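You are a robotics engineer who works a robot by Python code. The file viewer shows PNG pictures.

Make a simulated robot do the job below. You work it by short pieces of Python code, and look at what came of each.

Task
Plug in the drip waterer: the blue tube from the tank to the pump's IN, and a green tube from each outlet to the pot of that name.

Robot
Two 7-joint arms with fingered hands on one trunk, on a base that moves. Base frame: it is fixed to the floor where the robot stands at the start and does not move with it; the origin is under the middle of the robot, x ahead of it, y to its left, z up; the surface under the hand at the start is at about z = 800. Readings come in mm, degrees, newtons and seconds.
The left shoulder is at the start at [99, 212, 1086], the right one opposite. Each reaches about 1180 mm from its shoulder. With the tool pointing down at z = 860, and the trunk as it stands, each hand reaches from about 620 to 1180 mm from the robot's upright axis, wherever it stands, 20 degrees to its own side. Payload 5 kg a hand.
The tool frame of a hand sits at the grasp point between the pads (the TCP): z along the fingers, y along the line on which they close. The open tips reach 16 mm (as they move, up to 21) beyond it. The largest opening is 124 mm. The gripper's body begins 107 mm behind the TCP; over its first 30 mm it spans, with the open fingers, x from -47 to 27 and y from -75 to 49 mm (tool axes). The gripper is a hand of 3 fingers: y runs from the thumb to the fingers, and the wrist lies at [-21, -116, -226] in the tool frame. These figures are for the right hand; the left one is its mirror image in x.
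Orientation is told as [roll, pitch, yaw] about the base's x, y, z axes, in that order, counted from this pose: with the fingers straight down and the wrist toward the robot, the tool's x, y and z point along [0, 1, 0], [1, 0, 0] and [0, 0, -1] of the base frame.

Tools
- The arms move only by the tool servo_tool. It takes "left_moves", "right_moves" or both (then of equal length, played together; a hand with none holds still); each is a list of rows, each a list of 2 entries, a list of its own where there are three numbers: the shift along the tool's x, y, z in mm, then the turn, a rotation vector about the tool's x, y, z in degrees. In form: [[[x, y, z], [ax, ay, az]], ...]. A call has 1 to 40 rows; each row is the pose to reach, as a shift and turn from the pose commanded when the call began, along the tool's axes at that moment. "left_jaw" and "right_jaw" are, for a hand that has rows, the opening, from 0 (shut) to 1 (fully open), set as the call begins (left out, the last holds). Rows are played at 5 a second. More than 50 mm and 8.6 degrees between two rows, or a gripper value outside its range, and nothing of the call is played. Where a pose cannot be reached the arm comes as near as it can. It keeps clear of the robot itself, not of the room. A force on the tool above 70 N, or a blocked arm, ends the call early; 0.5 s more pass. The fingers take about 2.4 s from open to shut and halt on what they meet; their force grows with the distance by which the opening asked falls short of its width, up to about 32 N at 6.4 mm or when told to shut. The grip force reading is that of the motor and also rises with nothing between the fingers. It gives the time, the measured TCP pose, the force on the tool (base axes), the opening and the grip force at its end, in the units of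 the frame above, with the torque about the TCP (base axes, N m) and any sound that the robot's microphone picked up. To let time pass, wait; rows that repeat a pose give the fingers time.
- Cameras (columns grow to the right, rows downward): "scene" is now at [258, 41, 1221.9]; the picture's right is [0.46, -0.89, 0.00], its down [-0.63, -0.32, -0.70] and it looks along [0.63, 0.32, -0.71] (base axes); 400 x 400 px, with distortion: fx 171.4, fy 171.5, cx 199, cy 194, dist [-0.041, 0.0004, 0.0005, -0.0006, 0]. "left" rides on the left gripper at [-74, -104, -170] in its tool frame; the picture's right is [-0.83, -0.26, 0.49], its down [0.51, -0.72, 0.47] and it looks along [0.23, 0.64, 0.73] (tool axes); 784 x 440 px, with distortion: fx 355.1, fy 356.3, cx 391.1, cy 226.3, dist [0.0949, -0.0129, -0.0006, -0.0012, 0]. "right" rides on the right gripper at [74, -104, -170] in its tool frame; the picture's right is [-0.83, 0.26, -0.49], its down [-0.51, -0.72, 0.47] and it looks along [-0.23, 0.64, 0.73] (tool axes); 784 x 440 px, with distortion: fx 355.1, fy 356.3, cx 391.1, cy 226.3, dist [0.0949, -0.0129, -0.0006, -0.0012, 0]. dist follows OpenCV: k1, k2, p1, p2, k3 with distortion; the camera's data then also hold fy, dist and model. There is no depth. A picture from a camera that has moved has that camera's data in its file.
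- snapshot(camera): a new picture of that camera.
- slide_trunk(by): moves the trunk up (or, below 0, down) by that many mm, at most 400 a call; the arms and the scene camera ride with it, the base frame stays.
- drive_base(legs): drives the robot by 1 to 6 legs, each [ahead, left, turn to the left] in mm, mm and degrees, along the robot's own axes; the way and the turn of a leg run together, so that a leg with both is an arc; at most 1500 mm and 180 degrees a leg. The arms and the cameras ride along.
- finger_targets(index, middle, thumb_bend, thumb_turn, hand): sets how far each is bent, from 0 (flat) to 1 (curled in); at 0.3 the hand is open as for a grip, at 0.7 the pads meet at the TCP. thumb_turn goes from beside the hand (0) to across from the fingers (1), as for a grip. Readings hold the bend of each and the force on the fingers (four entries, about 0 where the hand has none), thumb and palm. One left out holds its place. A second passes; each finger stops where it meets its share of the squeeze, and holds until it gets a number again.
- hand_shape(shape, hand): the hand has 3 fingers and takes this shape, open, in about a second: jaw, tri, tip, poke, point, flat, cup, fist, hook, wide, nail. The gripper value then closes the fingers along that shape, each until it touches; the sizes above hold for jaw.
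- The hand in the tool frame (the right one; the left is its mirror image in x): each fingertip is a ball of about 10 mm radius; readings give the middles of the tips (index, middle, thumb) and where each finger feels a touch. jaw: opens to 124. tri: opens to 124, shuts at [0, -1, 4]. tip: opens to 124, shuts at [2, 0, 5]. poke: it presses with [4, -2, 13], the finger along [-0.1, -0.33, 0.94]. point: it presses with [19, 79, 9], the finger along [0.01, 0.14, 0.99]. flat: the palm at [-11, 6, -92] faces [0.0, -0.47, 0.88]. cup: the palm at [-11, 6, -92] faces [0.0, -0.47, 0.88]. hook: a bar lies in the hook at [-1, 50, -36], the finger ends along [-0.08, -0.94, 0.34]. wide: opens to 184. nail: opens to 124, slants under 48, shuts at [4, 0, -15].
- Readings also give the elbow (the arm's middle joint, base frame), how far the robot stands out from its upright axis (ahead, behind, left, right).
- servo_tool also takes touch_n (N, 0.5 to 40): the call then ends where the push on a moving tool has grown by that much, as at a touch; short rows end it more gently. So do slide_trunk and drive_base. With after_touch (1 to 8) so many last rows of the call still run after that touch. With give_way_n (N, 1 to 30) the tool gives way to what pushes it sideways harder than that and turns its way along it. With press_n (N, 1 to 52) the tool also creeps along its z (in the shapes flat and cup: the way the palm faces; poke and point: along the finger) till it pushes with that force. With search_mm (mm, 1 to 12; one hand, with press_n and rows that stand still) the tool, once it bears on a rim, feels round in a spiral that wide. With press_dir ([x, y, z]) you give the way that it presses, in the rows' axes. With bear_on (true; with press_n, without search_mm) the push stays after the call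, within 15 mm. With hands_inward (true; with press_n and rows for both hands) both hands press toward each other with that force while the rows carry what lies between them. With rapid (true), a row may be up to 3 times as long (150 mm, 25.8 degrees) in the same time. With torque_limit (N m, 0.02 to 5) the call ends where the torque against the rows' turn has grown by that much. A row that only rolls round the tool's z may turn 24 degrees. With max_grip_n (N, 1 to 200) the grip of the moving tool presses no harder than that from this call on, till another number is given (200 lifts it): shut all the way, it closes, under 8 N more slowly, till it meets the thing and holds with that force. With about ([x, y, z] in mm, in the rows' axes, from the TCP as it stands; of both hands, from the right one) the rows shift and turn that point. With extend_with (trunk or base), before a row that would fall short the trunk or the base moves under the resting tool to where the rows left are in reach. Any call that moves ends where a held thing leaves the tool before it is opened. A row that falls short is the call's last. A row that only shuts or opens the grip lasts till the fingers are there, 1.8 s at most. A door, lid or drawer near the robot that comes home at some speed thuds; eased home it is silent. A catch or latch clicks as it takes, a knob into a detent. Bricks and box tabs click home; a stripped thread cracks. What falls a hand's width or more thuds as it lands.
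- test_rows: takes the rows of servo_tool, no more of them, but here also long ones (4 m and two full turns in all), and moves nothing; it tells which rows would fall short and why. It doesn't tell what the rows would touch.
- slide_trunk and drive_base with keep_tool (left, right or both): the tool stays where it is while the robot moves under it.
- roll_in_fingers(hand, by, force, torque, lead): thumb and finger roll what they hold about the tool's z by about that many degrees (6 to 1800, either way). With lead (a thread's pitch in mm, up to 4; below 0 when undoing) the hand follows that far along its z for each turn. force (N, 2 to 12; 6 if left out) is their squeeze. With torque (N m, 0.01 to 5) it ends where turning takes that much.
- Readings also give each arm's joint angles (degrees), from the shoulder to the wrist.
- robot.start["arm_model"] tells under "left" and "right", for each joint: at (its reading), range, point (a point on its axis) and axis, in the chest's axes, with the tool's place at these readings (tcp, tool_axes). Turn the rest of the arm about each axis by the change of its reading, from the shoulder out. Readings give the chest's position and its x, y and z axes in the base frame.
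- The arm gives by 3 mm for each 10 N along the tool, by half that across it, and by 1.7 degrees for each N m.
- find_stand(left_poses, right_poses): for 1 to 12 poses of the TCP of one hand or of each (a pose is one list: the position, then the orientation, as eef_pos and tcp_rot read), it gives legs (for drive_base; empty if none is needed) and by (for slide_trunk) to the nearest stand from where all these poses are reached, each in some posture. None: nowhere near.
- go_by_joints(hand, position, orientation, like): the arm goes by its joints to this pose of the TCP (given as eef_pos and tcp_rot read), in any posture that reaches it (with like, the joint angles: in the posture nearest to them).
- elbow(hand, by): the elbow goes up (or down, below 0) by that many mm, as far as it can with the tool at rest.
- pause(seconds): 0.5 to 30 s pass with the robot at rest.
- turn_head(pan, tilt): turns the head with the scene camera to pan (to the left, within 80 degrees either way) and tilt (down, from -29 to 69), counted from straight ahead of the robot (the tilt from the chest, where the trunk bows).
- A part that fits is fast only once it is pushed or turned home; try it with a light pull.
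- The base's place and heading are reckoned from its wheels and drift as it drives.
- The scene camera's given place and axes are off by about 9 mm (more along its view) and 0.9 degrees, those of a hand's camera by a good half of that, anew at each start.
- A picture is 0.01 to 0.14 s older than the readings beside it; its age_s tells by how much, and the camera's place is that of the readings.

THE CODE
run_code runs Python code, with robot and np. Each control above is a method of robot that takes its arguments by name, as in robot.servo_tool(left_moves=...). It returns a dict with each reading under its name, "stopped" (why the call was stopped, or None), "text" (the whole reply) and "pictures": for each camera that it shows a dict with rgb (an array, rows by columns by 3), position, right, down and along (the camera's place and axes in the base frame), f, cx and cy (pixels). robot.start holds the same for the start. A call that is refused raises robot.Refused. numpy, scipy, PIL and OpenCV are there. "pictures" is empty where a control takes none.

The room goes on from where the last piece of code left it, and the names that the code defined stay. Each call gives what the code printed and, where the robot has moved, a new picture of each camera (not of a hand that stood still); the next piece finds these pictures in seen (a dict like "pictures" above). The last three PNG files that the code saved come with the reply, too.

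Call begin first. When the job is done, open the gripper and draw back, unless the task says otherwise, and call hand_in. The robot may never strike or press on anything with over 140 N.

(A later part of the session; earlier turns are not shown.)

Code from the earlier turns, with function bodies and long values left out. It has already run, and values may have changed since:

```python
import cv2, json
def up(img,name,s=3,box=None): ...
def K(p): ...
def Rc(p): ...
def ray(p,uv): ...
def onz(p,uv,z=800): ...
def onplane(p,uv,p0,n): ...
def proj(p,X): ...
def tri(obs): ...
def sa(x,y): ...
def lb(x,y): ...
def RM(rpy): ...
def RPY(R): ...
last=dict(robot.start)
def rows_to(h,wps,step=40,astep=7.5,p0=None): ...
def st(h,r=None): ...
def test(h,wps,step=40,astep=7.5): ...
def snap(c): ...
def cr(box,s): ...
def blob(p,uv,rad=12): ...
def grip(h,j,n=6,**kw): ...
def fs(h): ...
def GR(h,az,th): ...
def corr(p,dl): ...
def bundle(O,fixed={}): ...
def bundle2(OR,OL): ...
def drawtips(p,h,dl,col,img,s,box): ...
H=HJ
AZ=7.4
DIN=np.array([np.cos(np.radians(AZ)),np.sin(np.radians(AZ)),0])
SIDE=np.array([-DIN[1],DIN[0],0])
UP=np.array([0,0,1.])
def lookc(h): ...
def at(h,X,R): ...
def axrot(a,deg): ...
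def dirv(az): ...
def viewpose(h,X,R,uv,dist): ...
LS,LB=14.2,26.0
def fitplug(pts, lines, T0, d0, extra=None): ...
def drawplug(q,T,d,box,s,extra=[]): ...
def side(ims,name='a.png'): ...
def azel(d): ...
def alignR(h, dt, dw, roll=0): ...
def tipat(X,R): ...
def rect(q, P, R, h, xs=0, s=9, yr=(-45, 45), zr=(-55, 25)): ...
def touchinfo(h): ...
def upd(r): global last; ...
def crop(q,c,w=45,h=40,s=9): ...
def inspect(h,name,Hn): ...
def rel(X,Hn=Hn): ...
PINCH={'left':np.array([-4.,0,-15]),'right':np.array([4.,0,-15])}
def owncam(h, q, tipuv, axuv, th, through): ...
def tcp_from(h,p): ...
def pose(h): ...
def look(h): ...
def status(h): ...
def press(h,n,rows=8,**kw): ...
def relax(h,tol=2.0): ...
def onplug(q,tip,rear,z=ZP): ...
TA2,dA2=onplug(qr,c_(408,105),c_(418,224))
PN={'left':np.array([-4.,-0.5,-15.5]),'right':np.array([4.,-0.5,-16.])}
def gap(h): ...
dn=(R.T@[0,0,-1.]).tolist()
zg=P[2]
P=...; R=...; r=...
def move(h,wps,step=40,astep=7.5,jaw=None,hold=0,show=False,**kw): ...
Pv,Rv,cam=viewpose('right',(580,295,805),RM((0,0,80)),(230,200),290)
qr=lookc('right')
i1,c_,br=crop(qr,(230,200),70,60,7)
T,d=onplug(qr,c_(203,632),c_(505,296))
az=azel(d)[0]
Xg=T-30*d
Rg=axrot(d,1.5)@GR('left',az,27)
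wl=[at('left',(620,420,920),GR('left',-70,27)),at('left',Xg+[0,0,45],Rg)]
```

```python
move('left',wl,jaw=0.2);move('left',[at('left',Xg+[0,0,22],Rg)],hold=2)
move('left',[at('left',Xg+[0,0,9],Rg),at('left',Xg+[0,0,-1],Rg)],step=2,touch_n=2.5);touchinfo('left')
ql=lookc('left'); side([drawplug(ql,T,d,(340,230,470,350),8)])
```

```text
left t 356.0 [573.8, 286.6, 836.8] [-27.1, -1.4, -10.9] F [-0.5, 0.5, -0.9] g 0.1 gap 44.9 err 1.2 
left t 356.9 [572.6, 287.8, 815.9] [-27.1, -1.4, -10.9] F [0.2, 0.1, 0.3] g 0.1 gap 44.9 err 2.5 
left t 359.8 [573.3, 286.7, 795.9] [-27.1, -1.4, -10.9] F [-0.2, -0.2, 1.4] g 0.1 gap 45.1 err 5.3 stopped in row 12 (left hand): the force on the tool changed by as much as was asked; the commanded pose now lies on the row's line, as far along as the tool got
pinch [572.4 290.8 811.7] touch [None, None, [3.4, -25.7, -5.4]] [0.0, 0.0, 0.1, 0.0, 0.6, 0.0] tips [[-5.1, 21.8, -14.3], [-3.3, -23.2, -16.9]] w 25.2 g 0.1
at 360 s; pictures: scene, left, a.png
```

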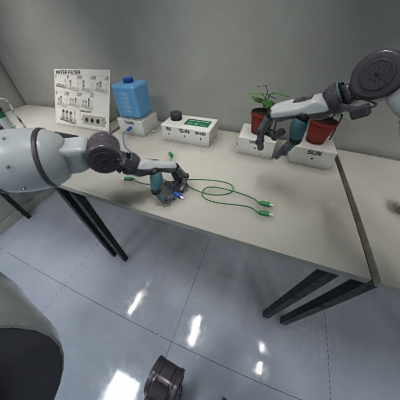

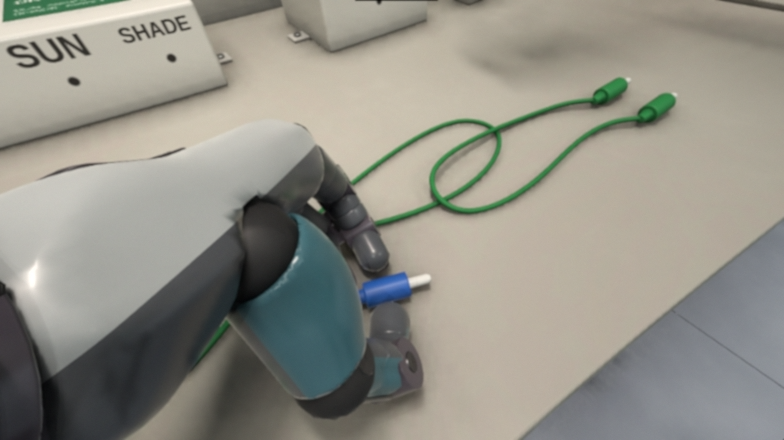

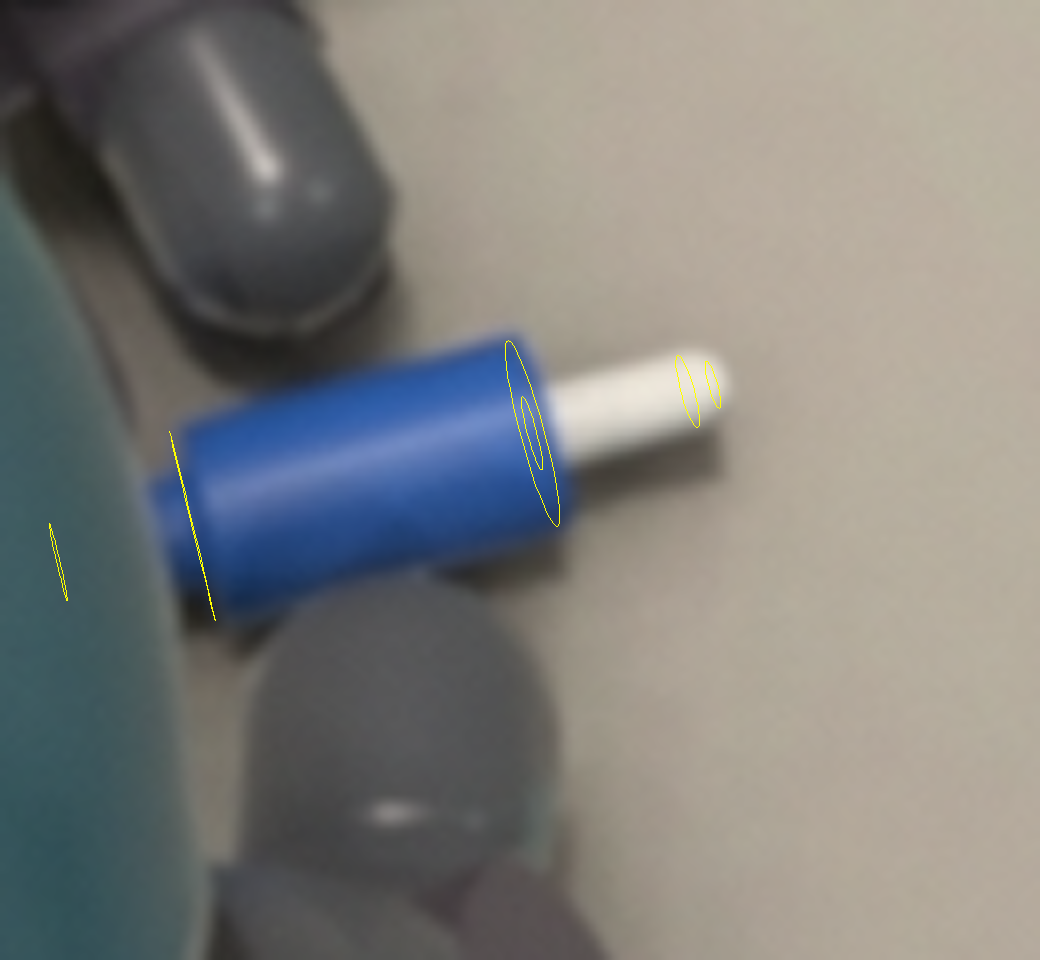

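```python
def closelift(h,lift=12):
    P,R=pose(h);dn=(R.T@[0,0,-1.]).tolist()
    grip(h,0.0,12,press_n=3,press_dir=dn,max_grip_n=5);touchinfo(h)
    P,R=pose(h);move(h,[(P+[0,0,lift],R)],step=4,hold=1)
    grip(h,0.0,6,max_grip_n=12);touchinfo(h);print('gap',gap(h))
closelift('left')
P,R=pose('left');move('left',[(P+[25,15,30],axrot(UP,10)@R)],step=10,astep=4)
P,R=pose('left');Xp=P+R@np.array([-20,0,-3])
Pv,Rv,cam=viewpose('right',Xp,RM((10,-28,115)),(220,200),240);print(Pv,cam,Pv+Rv@np.array([-21,-116,-226]))
test('right',[(Pv+[0,-50,40],Rv),(Pv,Rv)])
```

```text
pinch [572.4 290.9 811.3] touch [[-3.3, 5.7, -12.7], None, [-2.1, -10.9, -13.2]] [4.8, 0.0, 0.1, 0.0, 5.9, 0.1] tips [[-5.8, 12.6, -15.0], [-3.3, -16.2, -17.1]] w 7.8 g 5.0
left t 365.2 [573.3, 286.2, 807.7] [-27.0, -1.5, -10.9] F [-0.7, 0.2, -0.2] g 2.5 gap 30.9 err 1.3 
pinch [573.1 292.1 821.8] touch [[-4.1, 6.0, -11.4], None, [-1.8, -9.3, -14.3]] [5.1, 0.1, 0.0, 0.0, 5.3, 0.0] tips [[-5.8, 12.6, -15.0], [-3.2, -17.1, -16.8]] w 6.9 g 5.3
gap 29.9
left t 368.1 [597.2, 301.2, 838.1] [-26.8, -1.6, -0.8] F [-0.5, 0.1, 0.3] g 5.3 gap 29.3 err 3.2 
[713.7 318.3 852.1] [751.1 138.  961.1] [854.7 157.6 990.9]
every row is in reach
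right fingertips at the last pose, as now bent (base frame): [[700.0, 341.0, 861.0], [745.0, 302.0, 899.0], [721.0, 299.0, 838.0]]
at 368 s; pictures: scene, left
```

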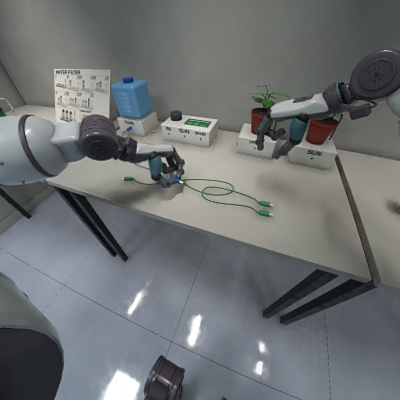

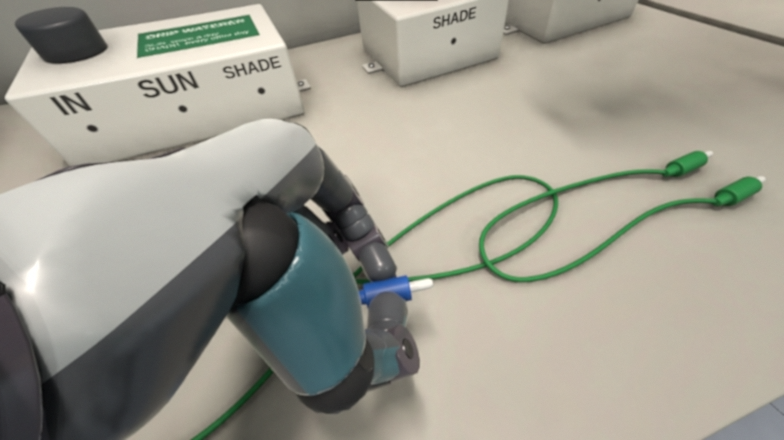

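```python
Pv,Rv,cam=viewpose('right',Xp,RM((5,-28,102)),(220,200),240);print(Pv,cam,Pv+Rv@np.array([-21,-116,-226]))
move('right',[(Pv+[0,-50,40],Rv),(Pv,Rv)])
qr=lookc('right');ql=lookc('left');touchinfo('left')
i1,cl,bl=crop(ql,(400,290));i2,c_,br=crop(qr,proj(qr,Xp));side([i1],'a.png');side([i2],'b.png')
```

```text
[717.8 286.4 861.2] [698.  101.  966.3] [ 800.6   92.1 1003.9]
right t 370.4 [718.3, 288.0, 863.5] [5.0, -27.8, 101.9] F [0.4, 0.2, 0.2] g 0.1 gap 52.1 err 2.9 
pinch [597.7 305.5 853.7] touch [[-5.2, 5.0, -11.8], None, [-2.8, -9.1, -13.9]] [5.3, 0.0, 0.0, 0.0, 5.2, 0.1] tips [[-5.8, 12.6, -15.0], [-3.9, -16.6, -17.2]] w 7.2 g 6.0
at 372 s; pictures: scene, right, a.png, b.png
```

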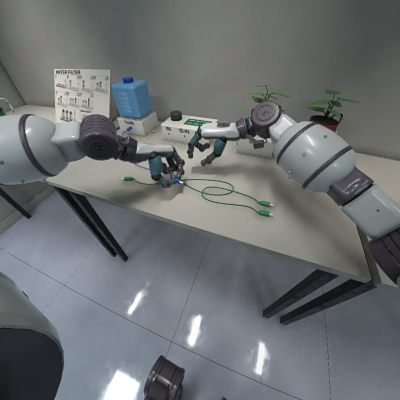

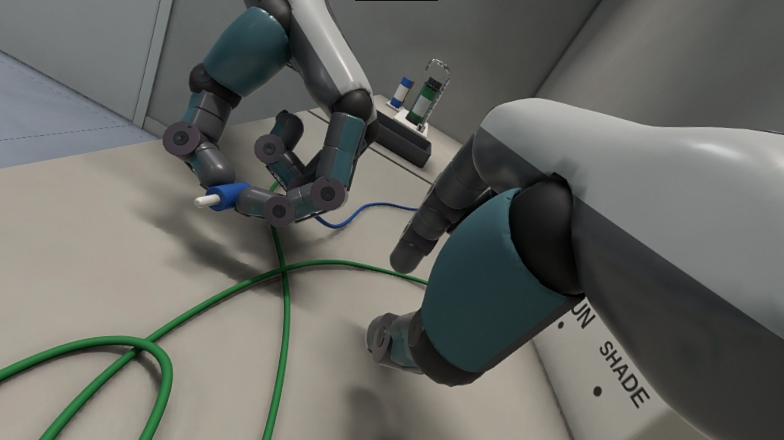

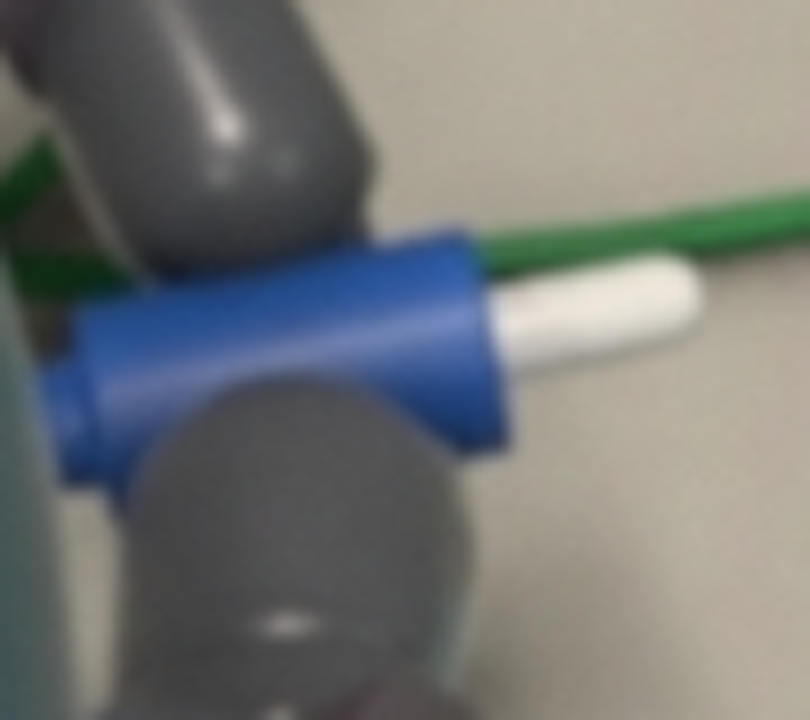

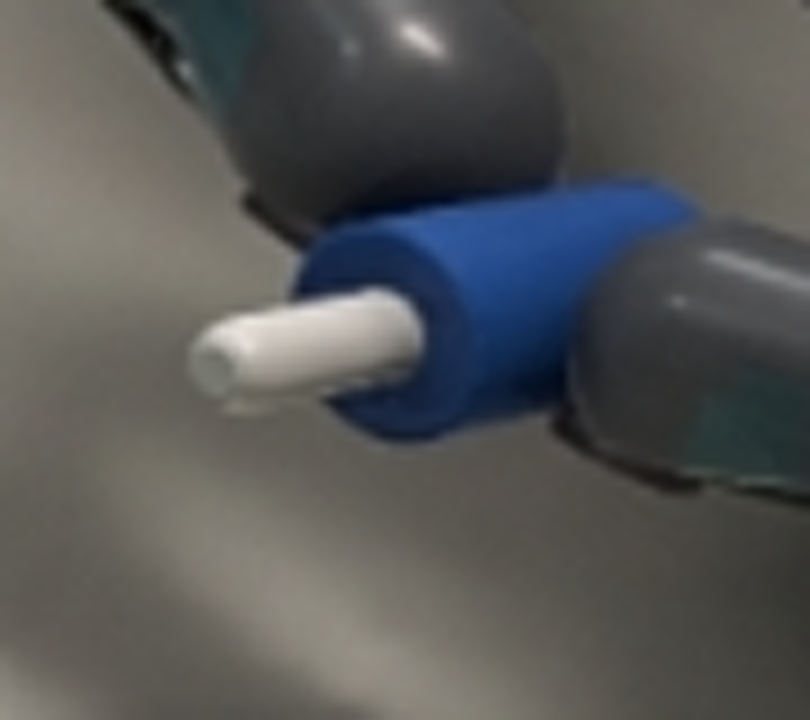

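```python
T,d=fitplug([(ql,cl(700,295),0),(qr,c_(213,372),0),(qr,c_(385,330),LS),(ql,cl(495,340),LS)],[(ql,cl(510,330)),(ql,cl(55,428)),(ql,cl(92,420))],Xp,dirv(-95))
P,R=ql['tcp'];Tt=R.T@(T-P);dt=R.T@d;print(azel(d),Tt,dt.round(3).tolist(),Tt-30*dt)
move('right',[(Pv+[10,-80,50],Rv),((740,60,950),RM((0,-10,80)))])
Ri=alignR('left',dt,DIN);print(RPY(Ri));Hn=H['IN'].copy()
wl=[tipat((680,350,865),alignR('left',dt,dirv(-55))),tipat((760,490,860),alignR('left',dt,dirv(-5))),tipat(Hn-40*DIN,Ri)]
test('left',wl+[tipat(Hn+14*DIN,Ri)])
move('left',wl,step=15,astep=4);touchinfo('left')
qa,ba=inspect('left','a.png',Hn)
```

```text
res [0.28, -0.04, 0.18, 0.02, -0.08, -0.01, -0.25, -0.29, 0.45, -0.05, -0.0, 0.68, 0.05] off [4.5 0.3]
(np.float64(-94.7), np.float64(-0.3)) [-29.   -3.7   2.1] [-0.886, -0.067, 0.458] [ -2.5  -1.7 -11.6]
right t 373.7 [739.7, 60.4, 947.9] [0.2, -10.2, 80.2] F [0.4, 1.1, -0.3] g 0.0 gap 52.1 err 2.2 
[-27.3   0.  101.2]
every row is in reach
left fingertips at the last pose, as now bent (base frame): [[854.0, 535.0, 844.0], [815.0, 512.0, 885.0], [856.0, 506.0, 845.0]]
left t 380.5 [803.2, 516.3, 827.5] [-27.4, -0.2, 101.4] F [0.6, 0.6, -0.9] g 5.3 gap 30.1 err 2.3 
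pinch [800.5 517.5 844.3] touch [[-4.6, 4.9, -11.7], None, [-2.7, -8.6, -13.2]] [4.7, 0.0, 0.0, 0.0, 4.8, 0.0] tips [[-5.8, 12.6, -15.0], [-4.0, -17.4, -15.7]] w 6.6 g 5.3
hole pred [499.  271.2] seen [499.8 269.3] on face [871.4 524.3 842.1] | tip rel (along,side,up) [-40.5   1.1   0.1] (np.float64(7.6), np.float64(0.2))
at 381 s; pictures: scene, right, left, a.png
```

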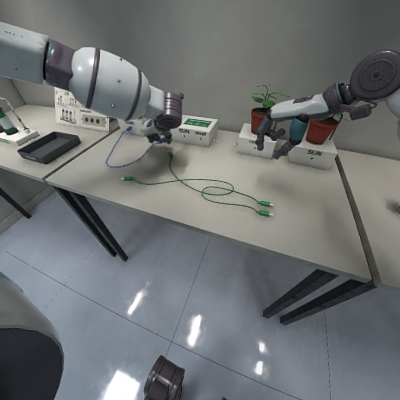

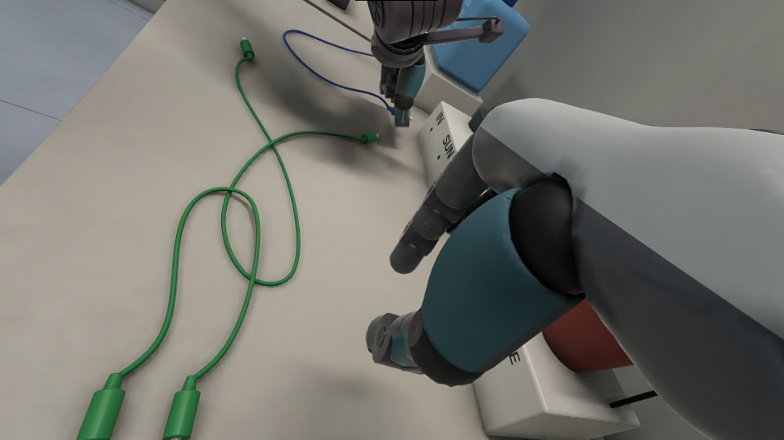

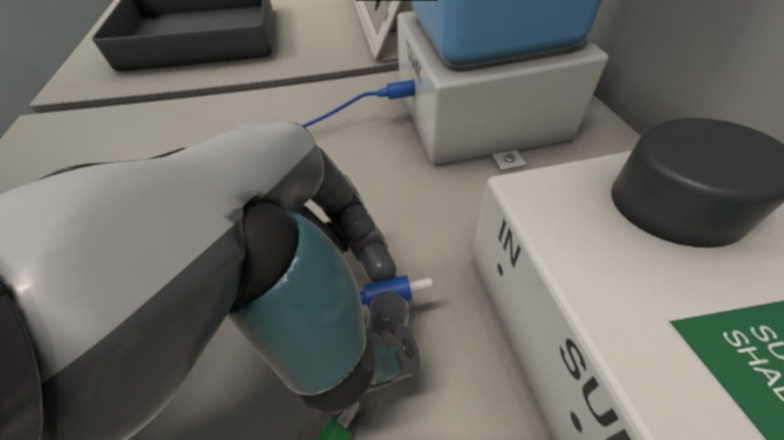

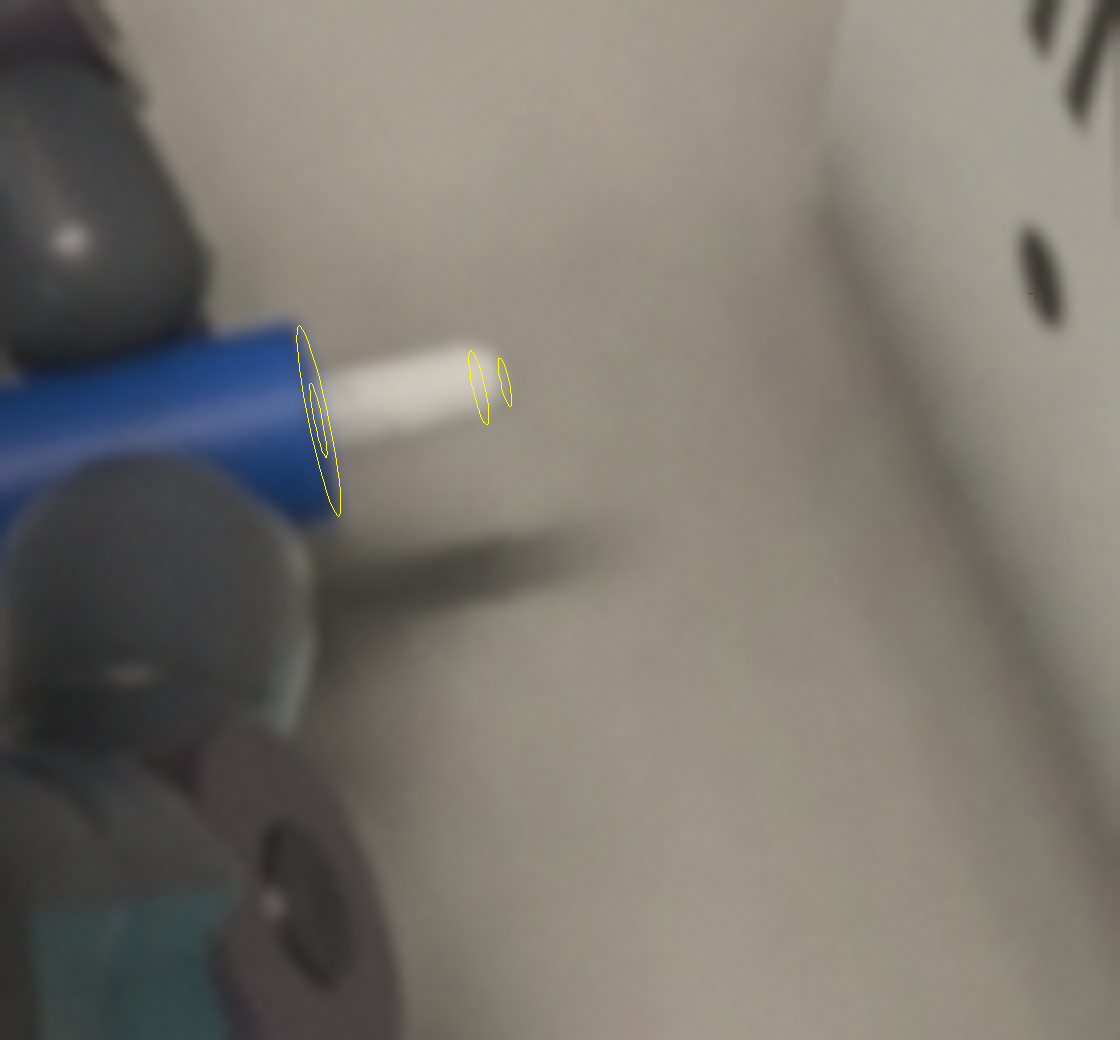

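```python
def closest(q,uv,X): o,dd=ray(q,uv);return o+dd*((np.array(X)-o)@dd)
def findtip(q,h):
    # bright spigot near the predicted place: centre line and end
    P,R=q['tcp'];T=P+R@Tt;d=R@dt;a=proj(q,T);b=proj(q,T-14*d);u=(a-b)/np.linalg.norm(a-b);n=np.array([-u[1],u[0]]);sc=np.linalg.norm(a-b)/14
    g=q['rgb'].astype(np.float32);sat=g.max(2)-g.min(2)
    ts=np.arange(-22,22.1,0.25);res=[]
    for s in (17,19):   # across the coloured body, just behind its front face
        c=proj(q,T-s*d);pts=(c+np.outer(ts,n)).astype(np.float32)
        v=cv2.remap(sat,pts[None,:,0],pts[None,:,1],cv2.INTER_LINEAR)[0];m=v>(v.max()*0.4+np.median(np.r_[v[:12],v[-12:]])*0.6);res.append((ts[m].min(),ts[m].max()))
    return res
grip('left',0.0,6,max_grip_n=22);touchinfo('left')
Hn=closest(qa,ba,Hn);print(Hn)
move('left',[tipat(Hn-12*DIN,Ri)],step=8,hold=2)
qa,ba=inspect('left','a.png',Hn);print(findtip(qa,'left'))
```

```text
pinch [800.7 517.4 844. ] touch [[-5.7, 5.1, -12.0], None, [-4.7, -8.8, -11.9]] [8.9, 0.0, 0.1, 0.1, 8.8, 0.1] tips [[-6.0, 11.1, -13.7], [-4.0, -17.4, -15.7]] w 5.4 g 9.3
[872.  525.2 840.5]
left t 384.0 [831.7, 518.4, 829.6] [-27.5, 0.3, 101.0] F [-0.3, -0.1, -0.1] g 10.5 gap 28.6 err 4.0 
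hole pred [450.9 278.6] seen [451.2 278.7] on face [872.  524.8 841.2] | tip rel (along,side,up) [-11.3   0.    0.1] (np.float64(7.1), np.float64(0.1))
[(np.float64(-12.0), np.float64(10.5)), (np.float64(-12.0), np.float64(8.0))]
at 384 s; pictures: scene, left, a.png
```

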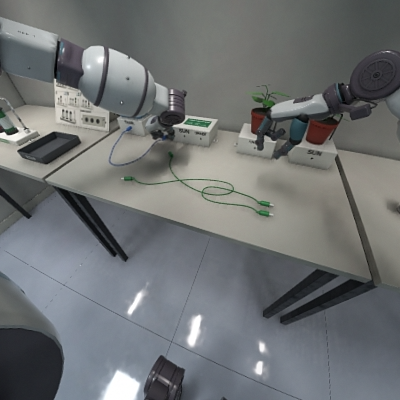

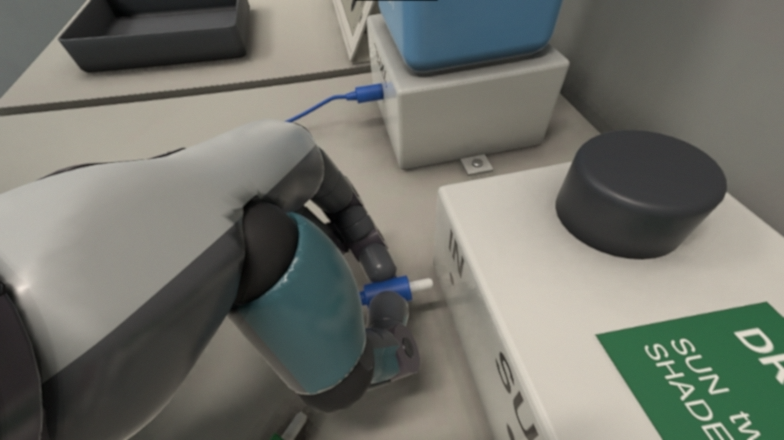

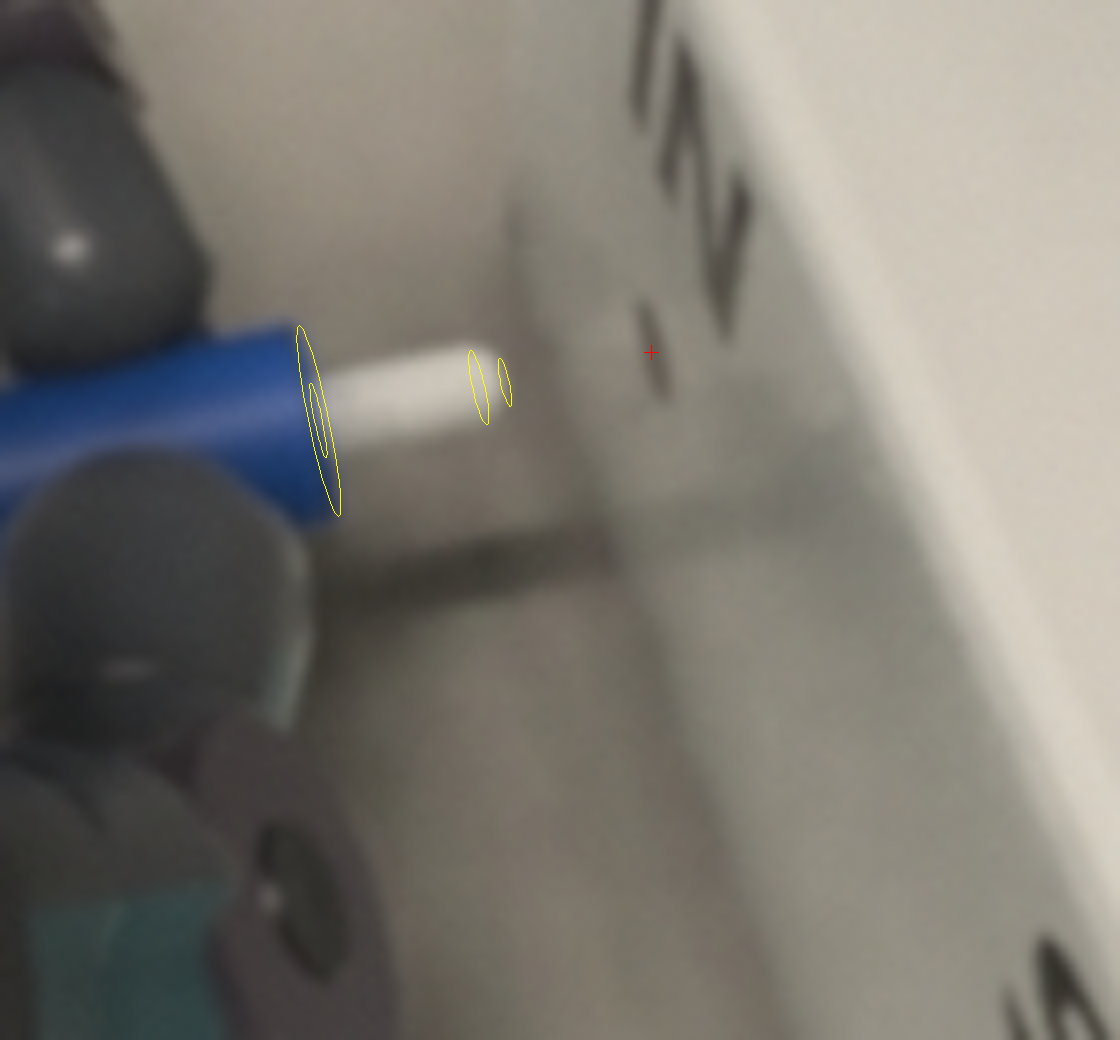

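```python
def press(h,n,rows=8,**kw):
    P,R=pose(h)
    r=upd(robot.servo_tool(**{h+'_moves':[[[0,0,0],[0,0,0]]]*rows},press_n=n,press_dir=(R.T@DIN).tolist(),**kw))
    F=np.array(r.get(h+'_mean force',r[h+'_ft_force']));tail=r['text'].split('head pan, tilt')[1].split('\n',1);tail=tail[1] if len(tail)>1 else ''
    P,R=pose(h);r['depth']=rel(P+R@Tt,Hn);r['F']=np.array([F@DIN,F@SIDE,F[2]]);r['tail']=tail
    print('press',n,'F',r['F'],'tip',r['depth'],'g',r[h+'_gripper_force'],'gap',gap(h),tail[:300]);return r
P,R=pose('left');move('left',[(P+8*DIN,R),(P+19*DIN,R)],step=1.5,touch_n=4);status('left')
r=press('left',5,10)
ql=lookc('left');side([crop(ql,(410,285),50,35,10)[0]])
```

```text
left t 388.1 [849.2, 521.9, 829.0] [-27.5, 0.3, 101.0] F [-1.8, 0.0, 0.1] g 20.8 gap 27.0 err 4.5 stopped in row 14 (left hand): the force on the tool changed by as much as was asked; the commanded pose now lies on the row's line, as far along as the tool got
tip rel [ 4.2 -0.3  1.3] F [-1.8, 0.0, 0.1] w 4.9 g 20.8 []
press 5 F [-2.6 -0.2 -0.4] tip [7.3 0.8 0.5] g 22.3 gap 27.0
at 391 s; pictures: scene, left, a.png
```

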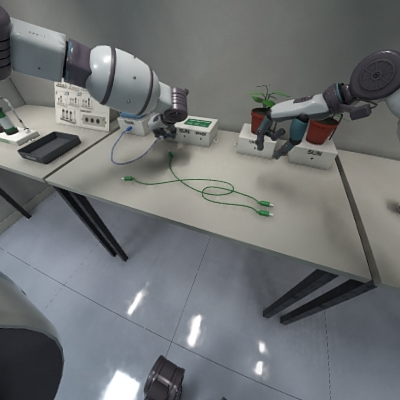

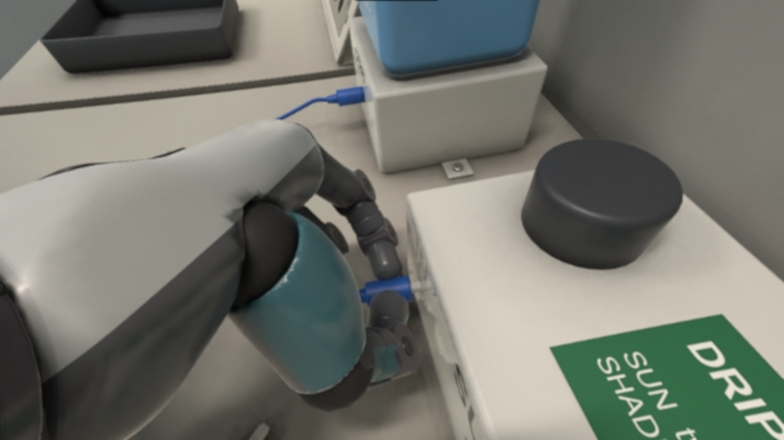

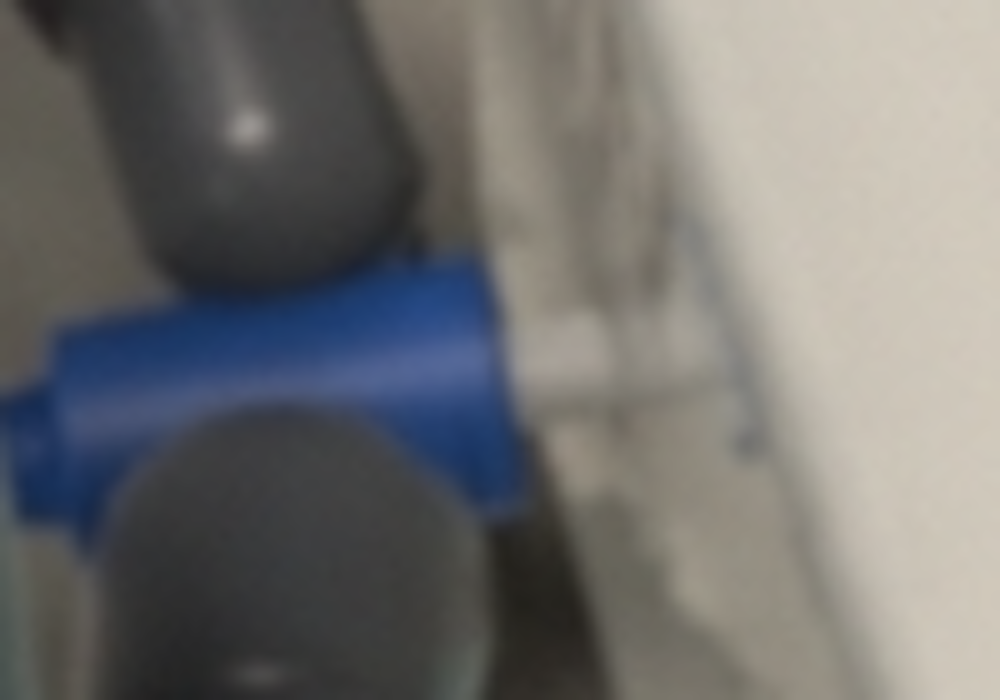

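```python
r=press('left',15,14);touchinfo('left')
ql=lookc('left');side([crop(ql,(410,285),50,35,10)[0]])
```

```text
press 15 F [-11.6  -0.    0.1] tip [12.7  0.9  0.2] g 21.9 gap 27.4 
pinch [854.  525.1 844.8] touch [[-8.6, 4.3, -7.2], None, [-5.9, -8.5, -9.4]] [20.9, 0.0, 0.1, 0.1, 21.8, 0.1] tips [[-8.3, 11.1, -13.6], [-4.9, -16.0, -15.9]] w 5.3 g 21.9
at 395 s; pictures: scene, left, a.png
```

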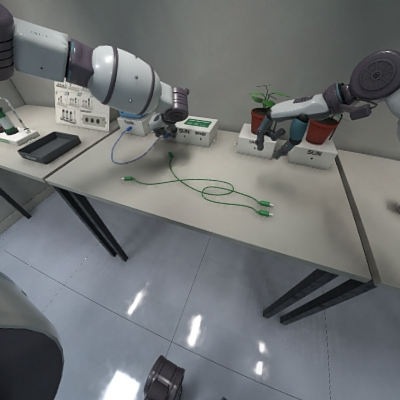

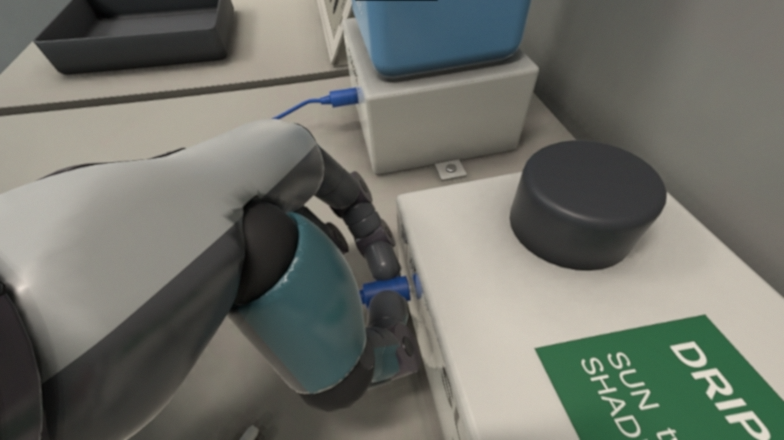

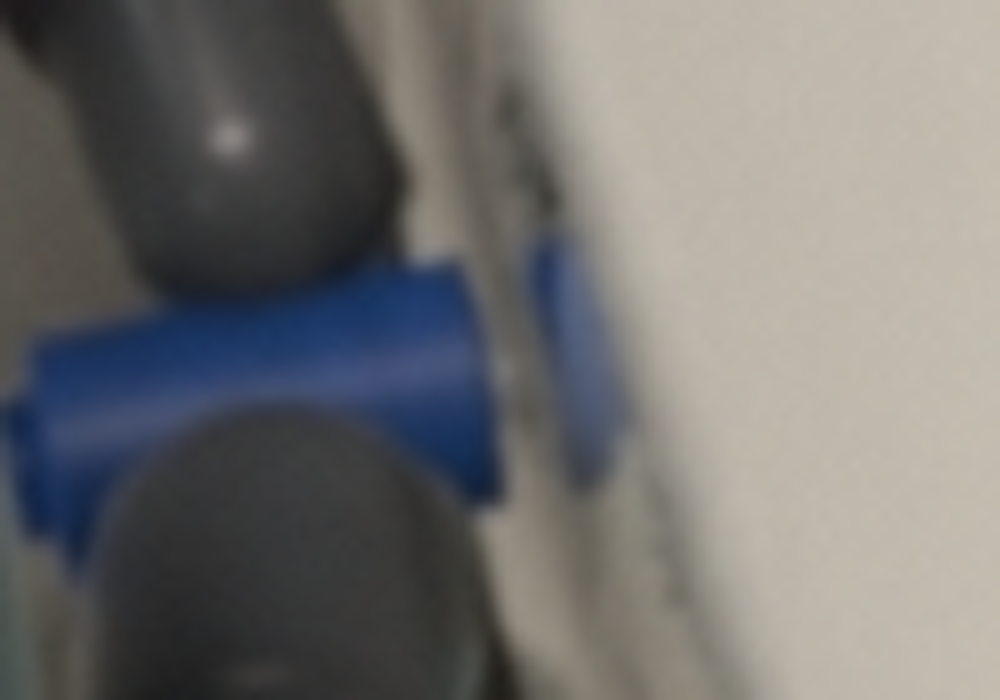

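```python
r=press('left',18,12);touchinfo('left')
ql=lookc('left');side([crop(ql,(410,285),50,35,10)[0]])
```

```text
press 18 F [-15.9  -0.7   0. ] tip [13.9  1.5 -0.1] g 22.0 gap 29.7 heard: snap
pinch [855.2 525.3 844.5] touch [[-16.3, 8.7, -7.1], None, [-7.4, -9.8, -9.1]] [48.1, 0.0, 0.0, 0.1, 21.5, 0.0] tips [[-11.5, 10.8, -14.2], [-2.8, -17.5, -16.4]] w 5.6 g 22.0
at 398 s; pictures: scene, a.png
```

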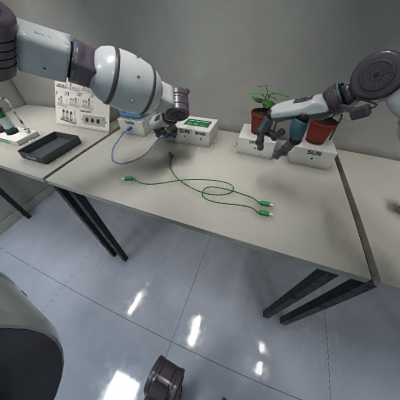

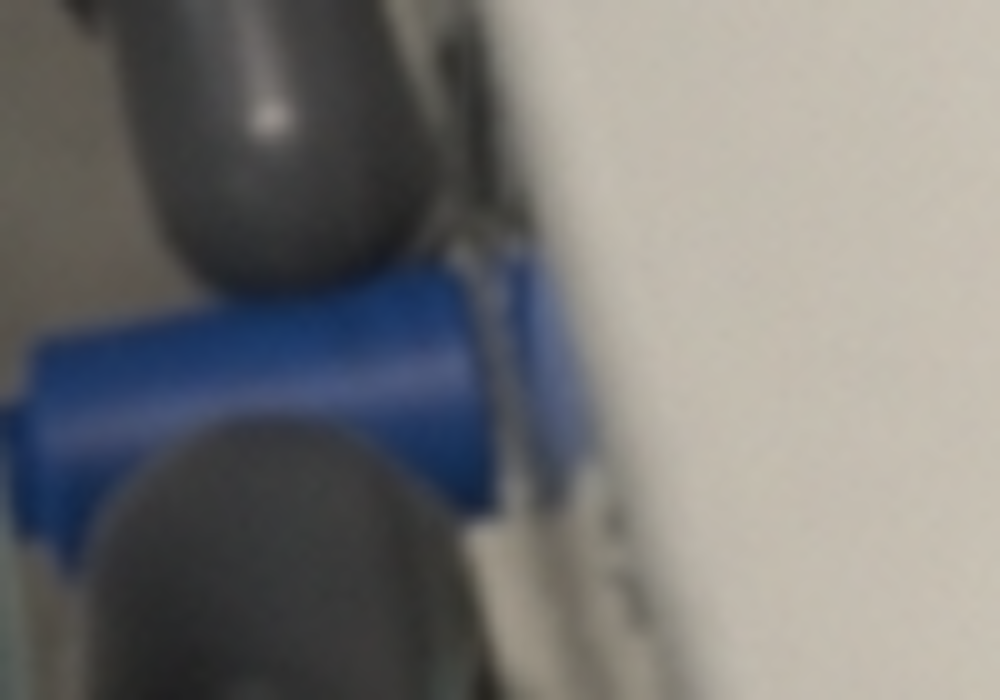

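```python
P,R=pose('left');move('left',[(P-2.5*DIN,R)],hold=1)
grip('left',0.24,8);touchinfo('left')
P,R=pose('left');move('left',[(P-6*DIN,R)],hold=1)
ql=lookc('left');side([crop(ql,(410,285),50,35,10)[0]])
```

```text
left t 398.6 [857.7, 525.3, 828.4] [-27.3, 0.5, 102.0] F [-12.0, -0.6, -0.4] g 22.7 gap 29.7 err 1.9 
pinch [854.  525.2 843.5] touch None [0.1, 0.0, 0.1, 0.0, 0.0, 0.0] tips [[-4.2, 24.8, -14.6], [-3.5, -24.9, -16.7]] w 30.4 g 0.0
left t 403.0 [855.6, 523.7, 829.1] [-27.3, 0.2, 101.3] F [0.6, 0.6, 0.4] g 0.0 gap 49.7 err 4.7
at 403 s; pictures: scene, left, a.png
```

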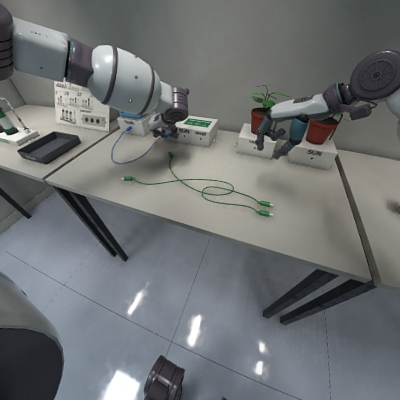

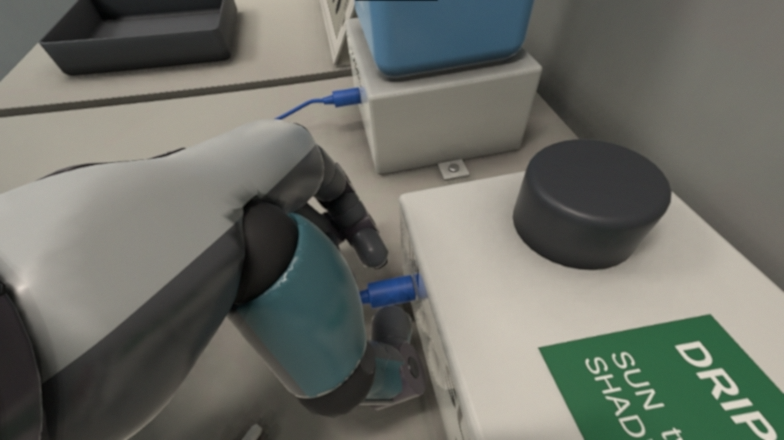

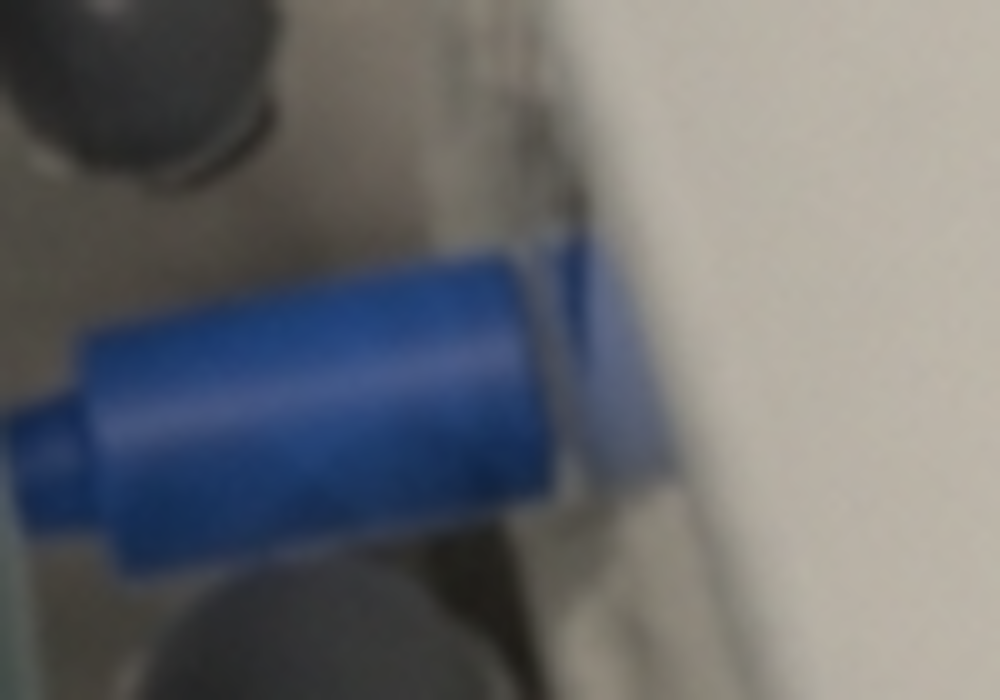

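```python
def shoulder_push(h,Hn,n=18,g=14,back=31):
    P,R=pose(h)
    X=Hn-back*DIN
    Pn=X-R@np.array([PN[h][0],-1.5,PN[h][2]])
    move(h,[(Pn,R)],step=5,hold=2)
    grip(h,0.0,10,max_grip_n=g);touchinfo(h);print('gap',gap(h))
    q0=lookc(h)
    r=press(h,n,14);touchinfo(h);q1=lookc(h);return q0,q1
q0,q1=shoulder_push('left',Hn-1*DIN)
side([crop(q0,(410,275),50,35,7)[0],crop(q1,(410,275),50,35,7)[0]])
```

```text
left t 404.7 [841.7, 522.6, 824.1] [-27.3, 0.2, 101.3] F [0.0, -0.2, 0.7] g 0.0 gap 49.7 err 2.0 
pinch [837.8 523.1 840.1] touch [[-9.5, 3.4, -11.4], None, [-6.6, -7.6, -10.6]] [9.9, 0.1, 0.0, 0.0, 12.3, 0.1] tips [[-6.0, 8.1, -13.9], [-1.0, -14.9, -16.2]] w 0.7 g 13.8
gap 23.6
press 18 F [-15.4   0.9   0.1] tip [-2.5  2.4 -4.1] g 14.1 gap 23.9 
pinch [838.8 524.4 840.5] touch [[-9.5, 4.4, -12.7], None, [-5.9, -8.4, -12.2]] [20.6, 0.0, 0.0, 0.0, 14.0, 0.0] tips [[-6.0, 8.1, -13.9], [-1.4, -15.2, -16.2]] w 0.9 g 14.1
at 412 s; pictures: scene, left, a.png
```

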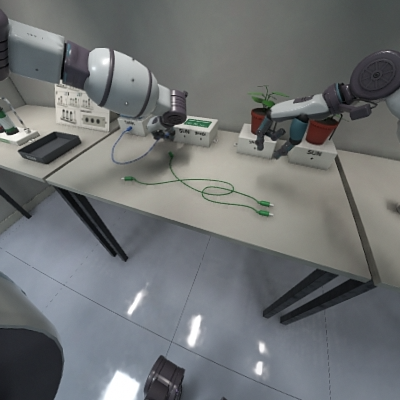

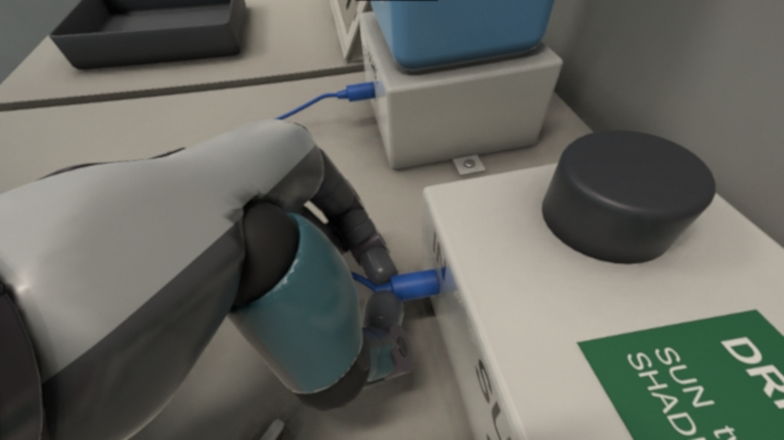

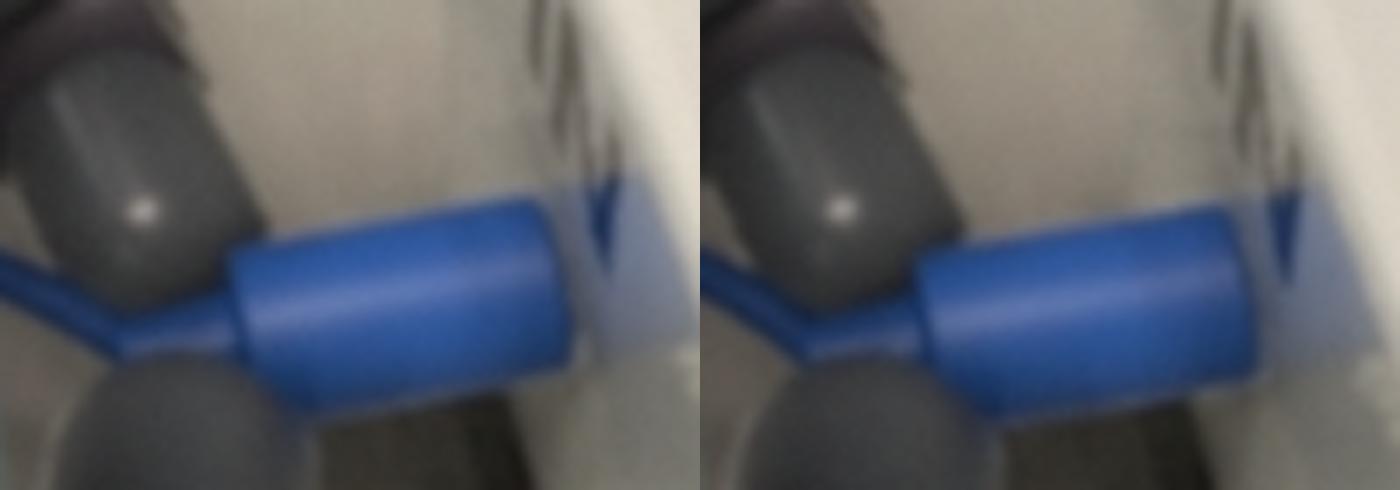

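```python
def pull(h,n=3,rows=14):
    P,R=pose(h);P0=P
    r=upd(robot.servo_tool(**{h+'_moves':[[[0,0,0],[0,0,0]]]*rows},press_n=n,press_dir=(R.T@-DIN).tolist()))
    F=np.array(r[h+'_ft_force']);P,R=pose(h);tail=r['text'].split('head pan, tilt')[1].split('\n',1)
    print('pull F',np.array([F@DIN,F@SIDE,F[2]]),'moved',((P-P0)@DIN).round(1),tail[1:] )
relax('left',3)
P,R=pose('left');move('left',[(P-3*DIN,R)],step=0.5,touch_n=3.5)
r=upd(robot.pause(seconds=0.6));print(r['left_mean force']);q0=lookc('left')
r=press('left',15,10)
def release(h):
    P,R=pose(h);move(h,[(P-2.5*DIN,R)],hold=1)
    grip(h,0.24,8)
    P,R=pose(h);move(h,[(P-6*DIN+25*UP,R),(P-45*DIN+45*UP,R)],step=10)
release('left')
q1=lookc('left');side([crop(q0,(410,275),50,35,7)[0],crop(q1,proj(q1,Hn-12*DIN),50,35,7)[0]])
```

```text
F [-17.5   1.8  -0. ]
left t 413.0 [842.6, 523.8, 824.6] [-27.6, 0.3, 101.5] F [-14.5, 0.4, 0.2] g 13.5 gap 23.9 err 3.4 
F [-14.4   0.7   0.2]
left t 414.2 [842.8, 523.7, 824.4] [-27.6, 0.3, 101.5] F [-7.6, -0.3, -0.4] g 14.0 gap 23.4 err 3.5 
F [-7.9 -0.3  0.1]
left t 415.1 [842.6, 523.5, 824.5] [-27.4, 0.2, 101.3] F [-5.2, 0.3, -0.3] g 14.2 gap 23.4 err 3.0 
F [-4.9  0.2  0.1]
left t 416.2 [840.9, 523.5, 826.2] [-27.4, 0.2, 101.3] F [-1.6, -0.3, -0.4] g 12.0 gap 23.4 err 2.1 
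F [-1.3  0.2  0.1]
left t 418.9 [840.8, 523.5, 824.6] [-27.1, 0.2, 101.3] F [0.9, -0.2, 0.3] g 13.5 gap 22.8 err 2.8 stopped in row 6 (left hand): the force on the tool changed by as much as was asked; the commanded pose now lies on the row's line, as far along as the tool got
[1.1, 0.03, 0.16]
press 15 F [-13.1   0.7   0.1] tip [-3.   1.7 -4.7] g 13.6 gap 23.5 
left t 422.6 [842.8, 523.7, 825.7] [-27.4, 0.2, 101.5] F [-10.7, 0.8, -0.5] g 13.9 gap 21.5 err 3.8 
left t 427.9 [800.1, 518.9, 869.4] [-27.5, 0.2, 100.9] F [-0.5, -0.4, 0.6] g 0.1 gap 50.5 err 3.7
at 428 s; pictures: scene, left, a.png
```

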